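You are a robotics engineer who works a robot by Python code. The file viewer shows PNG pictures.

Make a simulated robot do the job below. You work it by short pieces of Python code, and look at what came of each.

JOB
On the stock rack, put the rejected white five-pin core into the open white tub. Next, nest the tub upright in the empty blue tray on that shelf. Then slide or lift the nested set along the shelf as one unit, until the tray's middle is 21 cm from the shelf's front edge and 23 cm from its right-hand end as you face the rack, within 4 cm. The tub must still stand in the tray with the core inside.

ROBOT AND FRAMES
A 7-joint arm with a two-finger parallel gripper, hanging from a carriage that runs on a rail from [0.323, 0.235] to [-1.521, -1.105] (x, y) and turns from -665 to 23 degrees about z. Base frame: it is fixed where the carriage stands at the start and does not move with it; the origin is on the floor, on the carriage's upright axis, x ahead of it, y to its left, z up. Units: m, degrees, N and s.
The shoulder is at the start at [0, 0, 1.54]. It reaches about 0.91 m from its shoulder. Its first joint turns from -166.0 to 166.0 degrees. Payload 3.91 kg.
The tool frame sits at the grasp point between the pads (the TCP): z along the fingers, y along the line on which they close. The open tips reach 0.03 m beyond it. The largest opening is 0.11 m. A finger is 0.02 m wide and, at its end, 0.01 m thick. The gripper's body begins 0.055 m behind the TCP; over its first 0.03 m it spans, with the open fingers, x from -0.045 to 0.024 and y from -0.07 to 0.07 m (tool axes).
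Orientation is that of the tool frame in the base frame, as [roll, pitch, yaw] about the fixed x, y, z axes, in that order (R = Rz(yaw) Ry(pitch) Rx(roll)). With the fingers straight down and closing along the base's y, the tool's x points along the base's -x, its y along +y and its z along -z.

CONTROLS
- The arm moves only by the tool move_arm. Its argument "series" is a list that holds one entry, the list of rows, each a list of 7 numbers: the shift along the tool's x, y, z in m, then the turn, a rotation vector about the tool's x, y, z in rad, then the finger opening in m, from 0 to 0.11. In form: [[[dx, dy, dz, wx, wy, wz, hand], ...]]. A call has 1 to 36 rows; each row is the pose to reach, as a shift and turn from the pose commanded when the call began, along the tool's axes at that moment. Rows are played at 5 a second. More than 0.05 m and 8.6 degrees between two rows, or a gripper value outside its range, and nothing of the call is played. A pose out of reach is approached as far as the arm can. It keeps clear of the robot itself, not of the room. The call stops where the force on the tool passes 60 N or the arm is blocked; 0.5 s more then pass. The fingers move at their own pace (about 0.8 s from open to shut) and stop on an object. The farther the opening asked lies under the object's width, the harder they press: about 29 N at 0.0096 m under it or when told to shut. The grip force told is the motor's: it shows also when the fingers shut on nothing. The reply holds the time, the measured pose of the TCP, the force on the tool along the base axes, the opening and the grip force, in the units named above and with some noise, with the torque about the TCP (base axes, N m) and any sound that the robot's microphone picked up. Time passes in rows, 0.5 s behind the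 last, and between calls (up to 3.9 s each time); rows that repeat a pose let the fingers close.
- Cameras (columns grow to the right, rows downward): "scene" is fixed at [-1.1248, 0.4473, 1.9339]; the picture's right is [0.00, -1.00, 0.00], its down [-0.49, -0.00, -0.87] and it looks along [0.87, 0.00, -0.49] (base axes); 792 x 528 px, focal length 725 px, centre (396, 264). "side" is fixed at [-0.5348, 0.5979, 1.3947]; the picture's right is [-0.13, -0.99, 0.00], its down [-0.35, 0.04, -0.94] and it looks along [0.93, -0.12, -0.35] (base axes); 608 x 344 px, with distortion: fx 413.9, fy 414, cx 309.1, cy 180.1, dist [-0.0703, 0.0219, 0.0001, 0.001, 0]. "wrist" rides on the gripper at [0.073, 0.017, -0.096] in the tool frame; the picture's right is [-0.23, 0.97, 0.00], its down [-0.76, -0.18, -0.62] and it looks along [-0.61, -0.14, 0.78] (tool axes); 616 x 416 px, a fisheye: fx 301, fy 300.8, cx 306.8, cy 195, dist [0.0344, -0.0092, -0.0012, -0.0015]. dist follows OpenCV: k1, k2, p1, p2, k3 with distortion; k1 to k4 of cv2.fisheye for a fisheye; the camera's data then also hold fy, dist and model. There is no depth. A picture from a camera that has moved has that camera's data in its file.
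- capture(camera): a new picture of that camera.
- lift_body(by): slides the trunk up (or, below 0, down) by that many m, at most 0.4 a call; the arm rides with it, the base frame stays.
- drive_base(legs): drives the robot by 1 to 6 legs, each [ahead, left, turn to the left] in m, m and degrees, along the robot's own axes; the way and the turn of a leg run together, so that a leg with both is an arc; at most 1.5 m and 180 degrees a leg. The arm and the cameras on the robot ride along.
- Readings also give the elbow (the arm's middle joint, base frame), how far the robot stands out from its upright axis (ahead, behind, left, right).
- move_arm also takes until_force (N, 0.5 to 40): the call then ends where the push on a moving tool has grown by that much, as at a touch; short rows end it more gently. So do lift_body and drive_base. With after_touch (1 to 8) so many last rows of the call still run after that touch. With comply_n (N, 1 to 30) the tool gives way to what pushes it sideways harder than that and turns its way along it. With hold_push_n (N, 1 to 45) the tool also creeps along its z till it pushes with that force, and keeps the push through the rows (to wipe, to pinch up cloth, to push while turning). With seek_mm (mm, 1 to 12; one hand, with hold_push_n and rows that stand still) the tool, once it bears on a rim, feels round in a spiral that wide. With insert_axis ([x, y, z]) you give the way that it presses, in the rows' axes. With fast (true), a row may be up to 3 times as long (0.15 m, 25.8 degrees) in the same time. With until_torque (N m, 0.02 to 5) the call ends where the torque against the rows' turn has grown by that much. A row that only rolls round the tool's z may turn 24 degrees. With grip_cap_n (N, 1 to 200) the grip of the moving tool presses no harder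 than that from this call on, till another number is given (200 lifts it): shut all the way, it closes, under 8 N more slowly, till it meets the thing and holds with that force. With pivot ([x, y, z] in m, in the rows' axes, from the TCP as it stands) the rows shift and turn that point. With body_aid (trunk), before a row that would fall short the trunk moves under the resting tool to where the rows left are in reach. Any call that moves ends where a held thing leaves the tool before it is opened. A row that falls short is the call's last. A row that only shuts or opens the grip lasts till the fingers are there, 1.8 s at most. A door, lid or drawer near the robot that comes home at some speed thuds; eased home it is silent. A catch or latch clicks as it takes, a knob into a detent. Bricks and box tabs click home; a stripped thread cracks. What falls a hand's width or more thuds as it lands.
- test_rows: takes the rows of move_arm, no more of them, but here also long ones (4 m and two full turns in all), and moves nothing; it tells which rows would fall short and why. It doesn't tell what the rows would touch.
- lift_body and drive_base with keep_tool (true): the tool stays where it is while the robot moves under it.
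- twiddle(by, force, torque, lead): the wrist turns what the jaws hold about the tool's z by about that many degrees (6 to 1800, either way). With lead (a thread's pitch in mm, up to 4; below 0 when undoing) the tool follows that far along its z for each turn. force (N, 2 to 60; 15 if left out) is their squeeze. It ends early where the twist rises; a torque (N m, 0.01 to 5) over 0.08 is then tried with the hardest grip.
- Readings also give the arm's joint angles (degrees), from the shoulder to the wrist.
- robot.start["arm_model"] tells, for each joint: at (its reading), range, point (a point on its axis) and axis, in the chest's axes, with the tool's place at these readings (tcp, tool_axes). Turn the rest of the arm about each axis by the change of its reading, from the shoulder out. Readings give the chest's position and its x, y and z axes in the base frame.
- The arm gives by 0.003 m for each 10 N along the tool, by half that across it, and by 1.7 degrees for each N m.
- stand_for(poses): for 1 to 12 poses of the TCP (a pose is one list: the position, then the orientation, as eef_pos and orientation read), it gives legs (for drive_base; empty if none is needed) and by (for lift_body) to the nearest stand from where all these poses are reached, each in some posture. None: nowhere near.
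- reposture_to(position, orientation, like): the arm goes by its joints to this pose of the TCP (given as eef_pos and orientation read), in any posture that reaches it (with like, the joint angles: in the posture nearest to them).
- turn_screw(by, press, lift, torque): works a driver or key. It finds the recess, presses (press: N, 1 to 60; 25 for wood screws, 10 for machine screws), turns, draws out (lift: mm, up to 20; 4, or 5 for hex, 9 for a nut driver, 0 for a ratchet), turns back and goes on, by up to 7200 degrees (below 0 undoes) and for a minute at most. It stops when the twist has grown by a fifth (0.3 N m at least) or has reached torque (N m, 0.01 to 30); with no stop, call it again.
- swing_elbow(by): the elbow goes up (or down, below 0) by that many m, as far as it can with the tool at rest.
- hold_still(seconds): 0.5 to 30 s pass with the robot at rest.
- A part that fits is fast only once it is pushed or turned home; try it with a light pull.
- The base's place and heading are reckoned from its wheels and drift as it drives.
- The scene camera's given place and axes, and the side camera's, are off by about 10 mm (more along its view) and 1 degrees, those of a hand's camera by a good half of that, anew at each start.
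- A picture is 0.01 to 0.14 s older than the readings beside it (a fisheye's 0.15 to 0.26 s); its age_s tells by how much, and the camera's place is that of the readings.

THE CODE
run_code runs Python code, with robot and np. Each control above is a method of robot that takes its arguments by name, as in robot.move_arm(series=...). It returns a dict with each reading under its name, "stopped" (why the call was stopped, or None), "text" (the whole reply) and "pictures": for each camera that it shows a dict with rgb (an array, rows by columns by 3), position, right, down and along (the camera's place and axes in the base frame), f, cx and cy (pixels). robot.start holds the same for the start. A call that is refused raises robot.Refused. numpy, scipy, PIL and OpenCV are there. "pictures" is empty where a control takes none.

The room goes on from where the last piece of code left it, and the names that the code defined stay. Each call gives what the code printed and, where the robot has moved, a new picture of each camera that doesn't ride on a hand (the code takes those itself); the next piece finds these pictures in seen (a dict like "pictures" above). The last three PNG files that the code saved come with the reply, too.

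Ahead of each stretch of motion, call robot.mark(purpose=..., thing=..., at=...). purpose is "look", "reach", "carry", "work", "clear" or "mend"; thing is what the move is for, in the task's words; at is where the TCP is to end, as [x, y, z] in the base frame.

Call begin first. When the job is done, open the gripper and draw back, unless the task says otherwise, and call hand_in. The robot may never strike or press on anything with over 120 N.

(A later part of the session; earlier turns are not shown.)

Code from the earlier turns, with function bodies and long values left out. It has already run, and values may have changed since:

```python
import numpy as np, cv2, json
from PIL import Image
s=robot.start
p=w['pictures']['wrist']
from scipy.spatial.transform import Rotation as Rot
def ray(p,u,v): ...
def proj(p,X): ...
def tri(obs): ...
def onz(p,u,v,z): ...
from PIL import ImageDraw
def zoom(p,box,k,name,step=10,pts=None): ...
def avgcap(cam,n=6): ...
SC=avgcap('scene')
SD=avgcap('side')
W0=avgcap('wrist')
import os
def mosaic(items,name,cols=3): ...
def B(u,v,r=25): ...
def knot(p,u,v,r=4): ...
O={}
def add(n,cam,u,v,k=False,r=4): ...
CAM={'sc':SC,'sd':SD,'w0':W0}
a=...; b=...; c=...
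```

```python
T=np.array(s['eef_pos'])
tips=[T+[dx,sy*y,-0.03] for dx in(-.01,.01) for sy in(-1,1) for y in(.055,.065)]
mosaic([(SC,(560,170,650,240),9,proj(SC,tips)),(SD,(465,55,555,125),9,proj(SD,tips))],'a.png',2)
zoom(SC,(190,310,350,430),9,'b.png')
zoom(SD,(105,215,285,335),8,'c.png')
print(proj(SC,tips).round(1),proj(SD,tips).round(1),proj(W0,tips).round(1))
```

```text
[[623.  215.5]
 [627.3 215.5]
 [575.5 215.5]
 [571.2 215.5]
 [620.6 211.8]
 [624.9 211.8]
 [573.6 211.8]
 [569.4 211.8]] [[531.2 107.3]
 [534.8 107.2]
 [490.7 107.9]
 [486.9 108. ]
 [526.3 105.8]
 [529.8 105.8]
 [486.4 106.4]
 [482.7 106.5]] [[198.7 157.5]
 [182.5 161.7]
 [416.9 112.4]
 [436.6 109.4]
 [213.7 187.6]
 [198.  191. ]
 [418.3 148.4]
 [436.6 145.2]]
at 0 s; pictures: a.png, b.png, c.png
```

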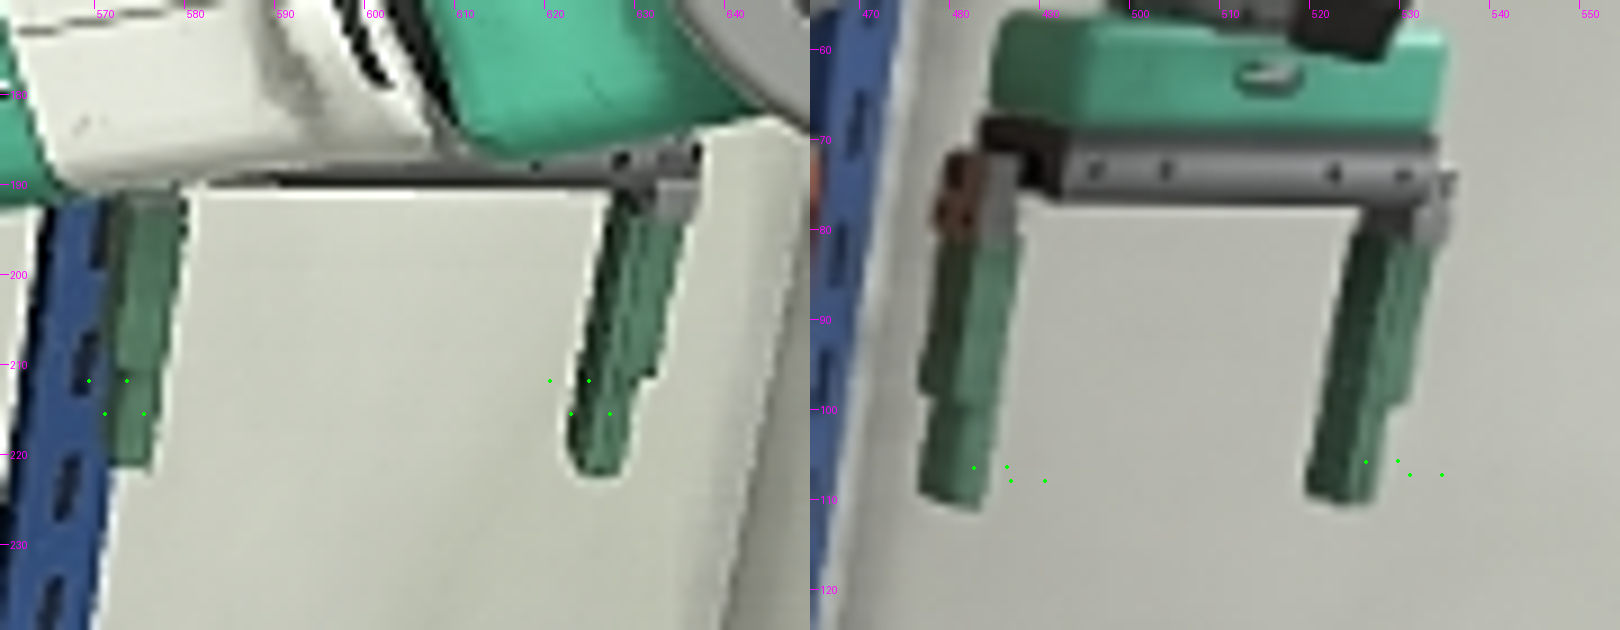

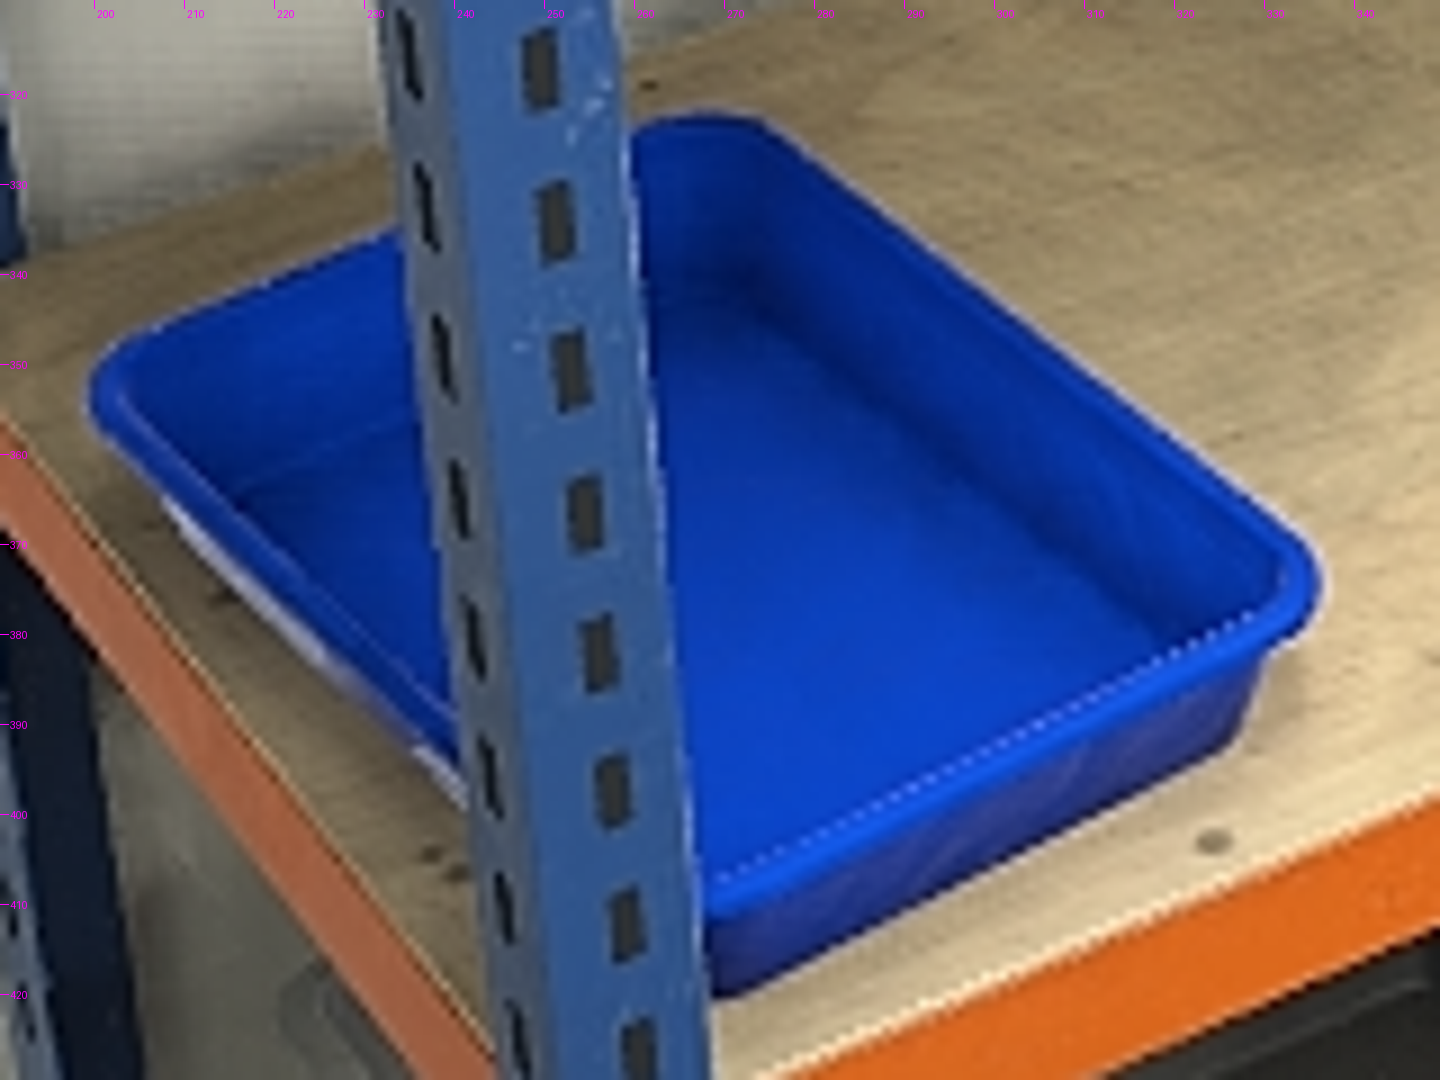

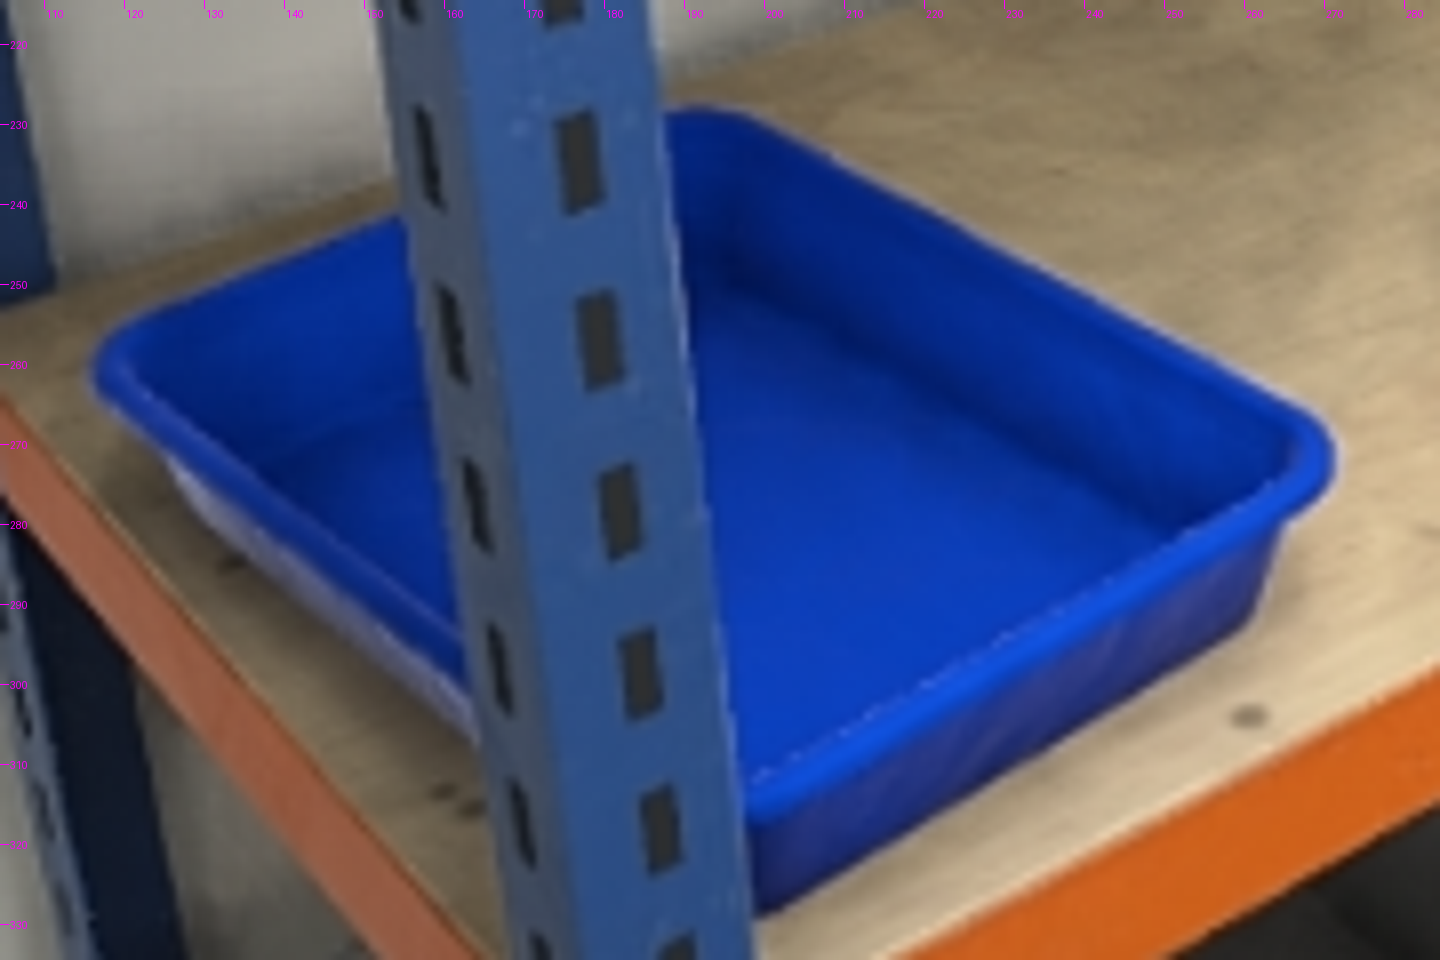

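```python
from scipy.optimize import least_squares
def Rof(r): return Rot.from_euler('xyz',r['orientation'],degrees=True).as_matrix()
def adj(p,x):
    # x: 3 shifts, 3 rotations, in the camera's own axes
    M=np.stack([p['right'],p['down'],p['along']],1).astype(float)
    U,_,Vt=np.linalg.svd(M); M=U@Vt
    M2=M@Rot.from_rotvec(x[3:6]).as_matrix()
    q=dict(p); q['position']=np.array(p['position'])+M@x[:3]; q['right'],q['down'],q['along']=M2.T
    return q
O['kG']['sd']=(310.5,193)
add('kI','sc',237.5,404.3);add('kI','sd',160,313.3)
add('URF','sd',465.3,71.8); add('URFb','sd',463.3,87); add('UBR','sc',467,123)
KN=[('sc',T+[-.01,-.055,-.03],(624.3,222.3)),('sc',T+[-.01,.055,-.03],(576.2,221.6)),('sd',T+[-.01,-.055,-.03],(523.8,110.8)),('sd',T+[-.01,.055,-.03],(483.3,111.3)),
    ('w0',T+[-.01,-.055,-.03],(201.5,159)),('w0',T+[-.01,.055,-.03],(421.5,115.5)),('w0',T+[.01,.055,-.03],(422.5,151)),('w0',T+[.01,-.055,-.03],(216,188))]
# points on lines: (cam, line, uv)
LN=[('sc','right',(530,291.7)),('sc','right',(549,302.5)),('sc','right',(480,261)),('sd','right',(442,202)),('sd','right',(375,179.5)),('w0','right',(387,142)),('w0','right',(455,209.5)),
    ('w0','front',(469,0)),('w0','back',(538,181)),('w0','back',(603,123.5)),('sd','back',(343,173)),('sc','back',(442,255.3)),('sd','front',(284,297.5)),('sd','front',(216,334)),('sc','left',(244,428)),('sd','left',(164,334))]
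names=list(O)
def kind(c): return c if c in('sc','sd') else 'w'
def unpack(x):
    cp={'sc':x[0:6],'sd':x[6:12],'w':x[12:18]}
    g=dict(zip(['yaw','a0','a1','b0','b1','z','zu','hb','pw'],x[18:27]))
    P=dict(zip(names,x[27:].reshape(-1,3)))
    return cp,g,P
def res(x):
    cp,g,P=unpack(x); C={c:adj(CAM[c],cp[kind(c)]) for c in CAM}
    Rr=Rot.from_euler('z',g['yaw']).as_matrix()
    r=[]
    for c in('sc','sd'): r+=list(cp[c]/[.007,.007,.015,.01,.01,.01])
    r+=list(cp['w']/[.004,.004,.006,.007,.007,.007])
    r.append((g['yaw']-np.radians(36))/0.03)
    for n in names:
        for c,uv in O[n].items(): r+=list((proj(C[c],Rr@P[n])[0]-uv)/(0.5 if kind(c)!='w' else 0.8))
    for c,X,uv in KN: r+=list((proj(C[c],X)[0]-uv)/(0.7 if kind(c)!='w' else 2))
    for c,l,uv in LN:
        o,d=ray(C[c],*uv); X=Rr.T@(o+d*(g['z']-o[2])/d[2])
        r.append({'right':X[1]-g['b0'],'left':X[1]-g['b1'],'front':X[0]-g['a0'],'back':X[0]-g['a1']}[l]/0.003)
    k=1/0.001
    for n in names:
        if n[0]=='k': r.append((P[n][2]-g['z'])*k*3)
    def con(n,a=None,b=None,z=None):
        for i,v in enumerate((a,b,z)):
            if v is not None: r.append((P[n][i]-v)*k/1.5)
    a0,a1,b0,b1,z,zu,hb,pw=[g[q] for q in['a0','a1','b0','b1','z','zu','hb','pw']]
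    con('FR',a0,b0+pw,z);con('FRb',a0,b0+pw,z-hb);con('FL',a0,b1-pw,z);con('BLp',a1,b1-pw,z);con('LB',a1-pw,b1,z)
    con('UFL',a0,b1-pw,zu);con('UFLb',a0,b1-pw,zu-hb);con('ULB',a1-pw,b1,zu);con('ULBb',a1-pw,b1,zu-hb);con('URF',a0,b0+pw,zu);con('URFb',a0,b0+pw,zu-hb);con('UBR',a1,b0,zu)
    con('core',z=z+.003)
    return np.array(r)
Rr=Rot.from_euler('z',36,degrees=True).as_matrix()
def init():
    P0=[]
    for n in names:
        o=O[n]
        if len(o)>1: X=tri([(CAM[c],*uv) for c,uv in o.items()])[0]
        else:
            c,uv=list(o.items())[0]; X=onz(CAM[c],*uv,1.28 if n[0]=='U' else .9)
        P0.append(Rr.T@X)
    return np.r_[np.zeros(18),np.radians(36),.44,.85,-.3,.6,.9,1.28,.04,.035,np.ravel(P0)]
sol=least_squares(res,init(),loss='soft_l1',x_scale='jac')
cp,g,P=unpack(sol.x); print(sol.cost,cp,g,np.degrees(g['yaw']))
cov=np.linalg.inv(sol.jac.T@sol.jac); print(np.sqrt(np.diag(cov))[:27].round(4))
for n in names: print(n,P[n].round(4))
print(np.round(sol.fun,1))
```

```text
14.732844196120935 {'sc': array([ 0.00145037,  0.00314749,  0.01131681,  0.00720584,  0.00020457,
       -0.01537183]), 'sd': array([ 0.00031147, -0.00360504, -0.01229172, -0.00289813,  0.01139651,
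       -0.00955176]), 'w': array([-0.00027934, -0.0012116 ,  0.00077784, -0.00071197, -0.00932055,
       -0.00638837])} {'yaw': np.float64(0.6279035608367662), 'a0': np.float64(0.428974778395057), 'a1': np.float64(0.8403617917346387), 'b0': np.float64(-0.29418408381627253), 'b1': np.float64(0.5907758367390891), 'z': np.float64(0.8990530944937156), 'zu': np.float64(1.2940378557626218), 'hb': np.float64(0.039819918857026564), 'pw': np.float64(0.03352233399074404)} 35.976223977182634
[0.0053 0.0037 0.0138 0.0022 0.0034 0.0026 0.0041 0.0026 0.0089 0.002
 0.0038 0.0022 0.001  0.0009 0.0013 0.005  0.0047 0.0042 0.0043 0.0021
 0.0052 0.0032 0.0063 0.0033 0.0017 0.0012 0.0013]
kA [0.6414 0.1139 0.899 ]
kB [0.5257 0.0348 0.899 ]
kC [ 0.4987 -0.1162  0.899 ]
kD [ 0.5969 -0.1928  0.8991]
kE [ 0.727  -0.1197  0.8991]
kF [ 0.7989 -0.1553  0.8991]
kG [ 0.7832 -0.0425  0.8991]
kH [0.4458 0.4159 0.8991]
FR [ 0.4292 -0.2612  0.8996]
FRb [ 0.4287 -0.2611  0.8594]
FL [0.4289 0.5563 0.8993]
BLp [0.8403 0.5572 0.8989]
LB [0.8071 0.5914 0.8995]
UFL [0.4283 0.5565 1.2939]
UFLb [0.4288 0.5566 1.254 ]
ULB [0.8074 0.5908 1.2942]
ULBb [0.8071 0.5916 1.2542]
core [0.8166 0.1135 0.9021]
kI [0.5477 0.5722 0.8991]
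URF [ 0.4289 -0.2607  1.294 ]
URFb [ 0.4289 -0.2607  1.2542]
UBR [ 0.8401 -0.2946  1.2942]
[ 0.2  0.4  0.8  0.7  0.  -1.5  0.  -0.5 -0.8 -0.3  1.1 -1.  -0.1 -0.3
  0.1 -0.1 -1.3 -0.9 -0.  -0.1 -0.3  0.1 -0.3  0.  -0.3  0.1 -0.4 -0.2
 -0.2 -0.1 -0.4  0.1 -0.1  0.1  0.1  0.1  0.   0.6  0.2 -1.   1.6 -0.1
  0.3 -0.6  1.1  0.2  0.1 -0.4  0.6 -0.1 -0.1  0.1  0.1 -0.2  0.2  0.2
  0.1  0.1  0.2  0.   0.  -0.   0.  -0.  -0.1  0.   0.4  0.1 -0.2  0.
  0.2 -0.3 -0.1  0.1 -0.1 -0.3  0.2 -0.3  0.3  0.3 -0.4 -0.1 -0.4  0.4
  0.5  0.1 -0.3 -0.4  0.2 -0.3  0.2  0.  -0.2  0.3  1.  -0.1 -0.6  0.9
 -0.2 -0.3  0.1 -0.2  0.2 -0.1 -0.7 -0.6 -0.3 -0.3  0.1  0.2 -0.1 -0.1
 -0.  -0.1 -0.  -0.3  0.1 -0.   0.4  0.5  0.3 -0.5 -0.   0.6 -0.4  0.1
 -0.1  0.  -0.3  0.   0.   0.3  0.5  1.2  0.4  0.2  0.5 -0.1  0.   0.2
  1.  -0.  -0.4  0.4 -2.3  0.4  0.5  0.7  0.4 -0.1 -0.1 -0.   0.2  0.2
  0.   0.   0.  -0.   0.1 -0.4  0.3 -0.2 -0.3  0.1 -0.1 -0.6  0.2 -0.
 -0.  -0.1  0.2  0.4  0.3 -0.5 -0.5 -0.1 -0.1 -0.4 -0.1  0.3  0.   0.1
  0.1  0.6  0.  -0.1 -0.   0.  -0.1 -0.  -0.  -0.2 -0.2  0.1  0. ]
at 0 s; pictures: none, as the robot has not moved
```

```python
C={c:adj(CAM[c],cp[kind(c)]) for c in CAM}
Rr=Rot.from_euler('z',36,degrees=True).as_matrix()
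def W(v): return np.array(v,float)@Rr.T
def A(v): return np.array(v,float)@Rr
ZS=0.899
def circ(a,b,z,r,n=360):
    t=np.linspace(0,2*np.pi,n,endpoint=False); return W(np.c_[a+r*np.cos(t),b+r*np.sin(t),np.full(n,z)])
def dmin(c,X,uv): return np.linalg.norm(proj(c,X)-uv,axis=1).min()
top=[('sc',(443,242)),('sc',(482,243.5)),('sc',(461,234)),('sc',(465,251.8)),('sc',(475,237)),('sd',(343.6,157)),('sd',(377.6,158)),('sd',(358,152.3)),('sd',(362,162.5)),('w0',(538.7,190)),('w0',(524,177.3)),('w0',(510,181.5)),('w0',(534,207))]
bot=[('sc',(462,284)),('sc',(450,282)),('sc',(473,281)),('sd',(362,193.6)),('sd',(350,192.2)),('sd',(371,191.6)),('w0',(493,146.2)),('w0',(485,148))]
f=lambda x:[dmin(C[c],circ(x[0],x[1],x[2],x[3],2000),uv) for c,uv in top]+[dmin(C[c],circ(x[0],x[1],ZS,x[4],2000),uv) for c,uv in bot]
so=least_squares(f,[.69,-.19,1.0,.045,.04],diff_step=1e-3); print('tub',so.x.round(4),np.round(so.fun,1)); TUB=so.x
def rrect(a,b,yaw,L,Wd,r,z,n=60):
    pts=[]
    cs=[(1,1,0),(-1,1,90),(-1,-1,180),(1,-1,270)]
    for sx,sy,t0 in cs:
        t=np.radians(t0+np.linspace(0,90,n)); pts.append(np.c_[sx*(L/2-r)+r*np.cos(t),sy*(Wd/2-r)+r*np.sin(t)])
    out=[]
    for i in range(4):
        out.append(pts[i]); out.append(np.linspace(pts[i][-1],pts[(i+1)%4][0],n*6))
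    q=np.vstack(out); c_,s_=np.cos(yaw),np.sin(yaw); q=q@np.array([[c_,s_],[-s_,c_]])+[a,b]
    return W(np.c_[q,np.full(len(q),z)])
def z9(X,Y): return (190+X/9-.5,310+Y/9-.5)
def z8(X,Y): return (105+X/8-.5,215+Y/8-.5)
tt=[('sc',z9(*q)) for q in[(87,395),(140,332),(390,230),(700,112),(770,122),(1000,305),(1290,530),(1322,580)]]+[('sd',z8(*q)) for q in[(92,368),(150,310),(400,213),(700,105),(760,120),(1000,245),(1300,408),(1337,458)]]
tl=[('sc',z9(*q)) for q in[(1265,652),(1000,780),(730,915),(160,490),(410,738)]]+[('sd',z8(*q)) for q in[(1285,520),(1000,690),(770,820),(165,447),(455,680)]]
tb=[('sc',z9(*q)) for q in[(1225,748),(1000,860),(740,995)]]+[('sd',z8(*q)) for q in[(1245,627),(1000,775),(770,915),(220,535),(465,740)]]
f=lambda x:[dmin(C[c],rrect(*x[:7],n=200),uv) for c,uv in tt]+[dmin(C[c],rrect(*x[:6],x[6]-x[8],n=200),uv) for c,uv in tl]+[dmin(C[c],rrect(*x[:3],x[3]-2*x[7],x[4]-2*x[7],.012,ZS,n=200),uv) for c,uv in tb]+[(x[8]-.004)/.003]
so=least_squares(f,[.61,.46,-.1,.3,.22,.025,.955,.02,.004],diff_step=1e-3); print('tray',so.x.round(4),np.degrees(so.x[2]),np.round(so.fun,1)); TR=so.x
zoom(SC,(190,310,350,430),9,'b.png',pts=np.vstack([proj(C['sc'],rrect(*TR[:7],n=6)),proj(C['sc'],rrect(*TR[:3],TR[3]-2*TR[7],TR[4]-2*TR[7],.012,ZS,n=4))]))
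# core
cb=P['core']; print(cb)
for h in(.05,.055,.06,.065): print(h,proj(C['sc'],W([cb[0],cb[1],ZS+h])),proj(C['sd'],W([cb[0],cb[1],ZS+h])))
for c in('sc','sd'):
    q=proj(C[c],circ(cb[0],cb[1],ZS+.003,.02)); print(q.min(0),q.max(0))
# wall behind: floor line / shadows
print(A(T), A([0.323,0.235,0]))
```

```text
tub [ 0.7077 -0.1889  1.0053  0.0538  0.0474] [0.1 0.2 0.1 0.2 0.3 0.  0.3 0.2 0.1 0.4 0.  0.3 0.4 0.1 0.2 0.7 0.1 0.
 0.2 0.3 0.1]
tray [ 0.5859  0.4801  0.0873  0.2785  0.1987 -0.016   0.9497  0.0185  0.0077] 5.00130032168368 [0.1 0.4 0.4 0.4 0.1 0.1 0.6 1.6 0.  0.3 0.2 0.9 0.3 0.4 0.3 0.5 0.1 0.1
 0.2 0.1 0.5 0.  0.7 0.6 0.3 0.8 0.1 0.7 0.1 0.1 0.4 0.1 0.4 0.5 1.2]
[0.8165753  0.11350732 0.90207661]
0.05 [[349.91809924 274.28572791]] [[264.78409317 187.6763958 ]]
0.055 [[349.88648202 272.68379305]] [[264.74139917 186.09834045]]
0.06 [[349.85478714 271.07792291]] [[264.69868338 184.51566868]]
0.065 [[349.82301429 269.46810296]] [[264.65594643 182.92836998]]
[342.91204338 285.45003023] [357.50303747 292.92408084]
[258.46205449 199.62498776] [271.89094827 205.02920561]
[ 0.31616231 -0.25726968  1.2401    ] [3.99442023e-01 2.64357188e-04 0.00000000e+00]
at 0 s; pictures: b.png
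```

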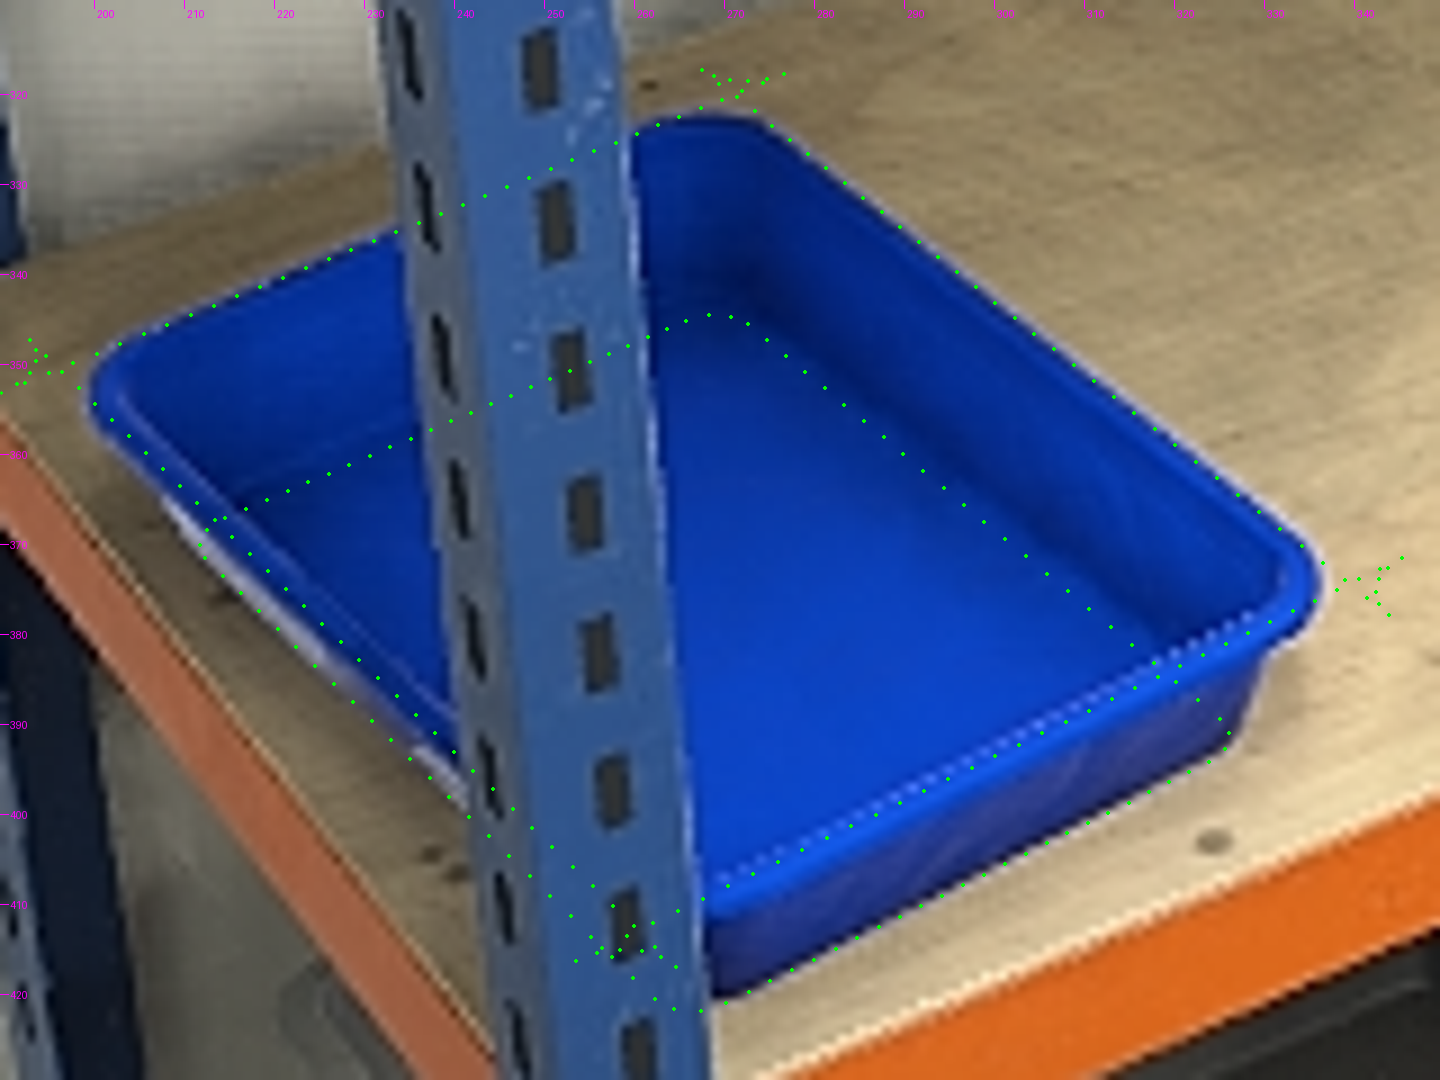

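```python
so=least_squares(f,[.586,.48,.087,.279,.199,.022,.95,.0185,.005],diff_step=1e-3,bounds=([0,0,-1,0,0,.01,.9,0,0],[1,1,1,1,1,.04,1,.05,.02])); TR=so.x; print('tray',TR.round(4),np.round(so.fun,1))
AM=s['arm_model']
def fk(q):
    pts=np.array(AM['point'],float); ax=np.array(AM['axis'],float); ax/=np.linalg.norm(ax,axis=1)[:,None]
    tcp=np.array(AM['tcp'],float); R=np.array(AM['tool_axes'],float).T
    for i in range(7):
        Q=Rot.from_rotvec(ax[i]*np.radians(q[i]-AM['at'][i])).as_matrix(); o=pts[i].copy()
        pts[i+1:]=(pts[i+1:]-o)@Q.T+o; ax[i+1:]=ax[i+1:]@Q.T; tcp=Q@(tcp-o)+o; R=Q@R
    return pts,ax,tcp,R
pts,ax,tcp,R=fk(s['joint angles']); ch=np.array(s['chest position'])
def ring(c,r,cam):
    t=np.linspace(0,2*np.pi,40); return c+r*(np.outer(np.cos(t),cam['right'])+np.outer(np.sin(t),cam['down']))
X=np.vstack([pts+ch,ring(pts[3]+ch,.06,C['sc']),ring(pts[5]+ch,.05,C['sc']),ring(pts[1]+ch,.08,C['sc'])])
zoom(SC,(450,0,792,240),5,'a.png',20,proj(C['sc'],X))
X=np.vstack([pts+ch,ring(pts[3]+ch,.06,C['sd']),ring(pts[5]+ch,.05,C['sd']),ring(W0['position'],.02,C['sd'])])
zoom(SD,(400,0,608,125),8,'b.png',20,proj(C['sd'],X))
zoom(SC,(510,330,710,450),7,'c.png',20)
```

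```text
tray [0.5888 0.4785 0.0903 0.2832 0.2016 0.0227 0.9468 0.0188 0.0055] [0.3 0.1 0.1 0.1 0.  0.2 0.1 0.1 0.3 0.4 0.2 0.2 0.2 0.3 0.1 0.2 0.1 0.2
 0.  0.  0.5 0.  0.6 0.3 0.5 0.7 0.3 0.5 0.  0.2 0.2 0.1 0.5 0.8 0.5]
at 0 s; pictures: a.png, b.png, c.png
```

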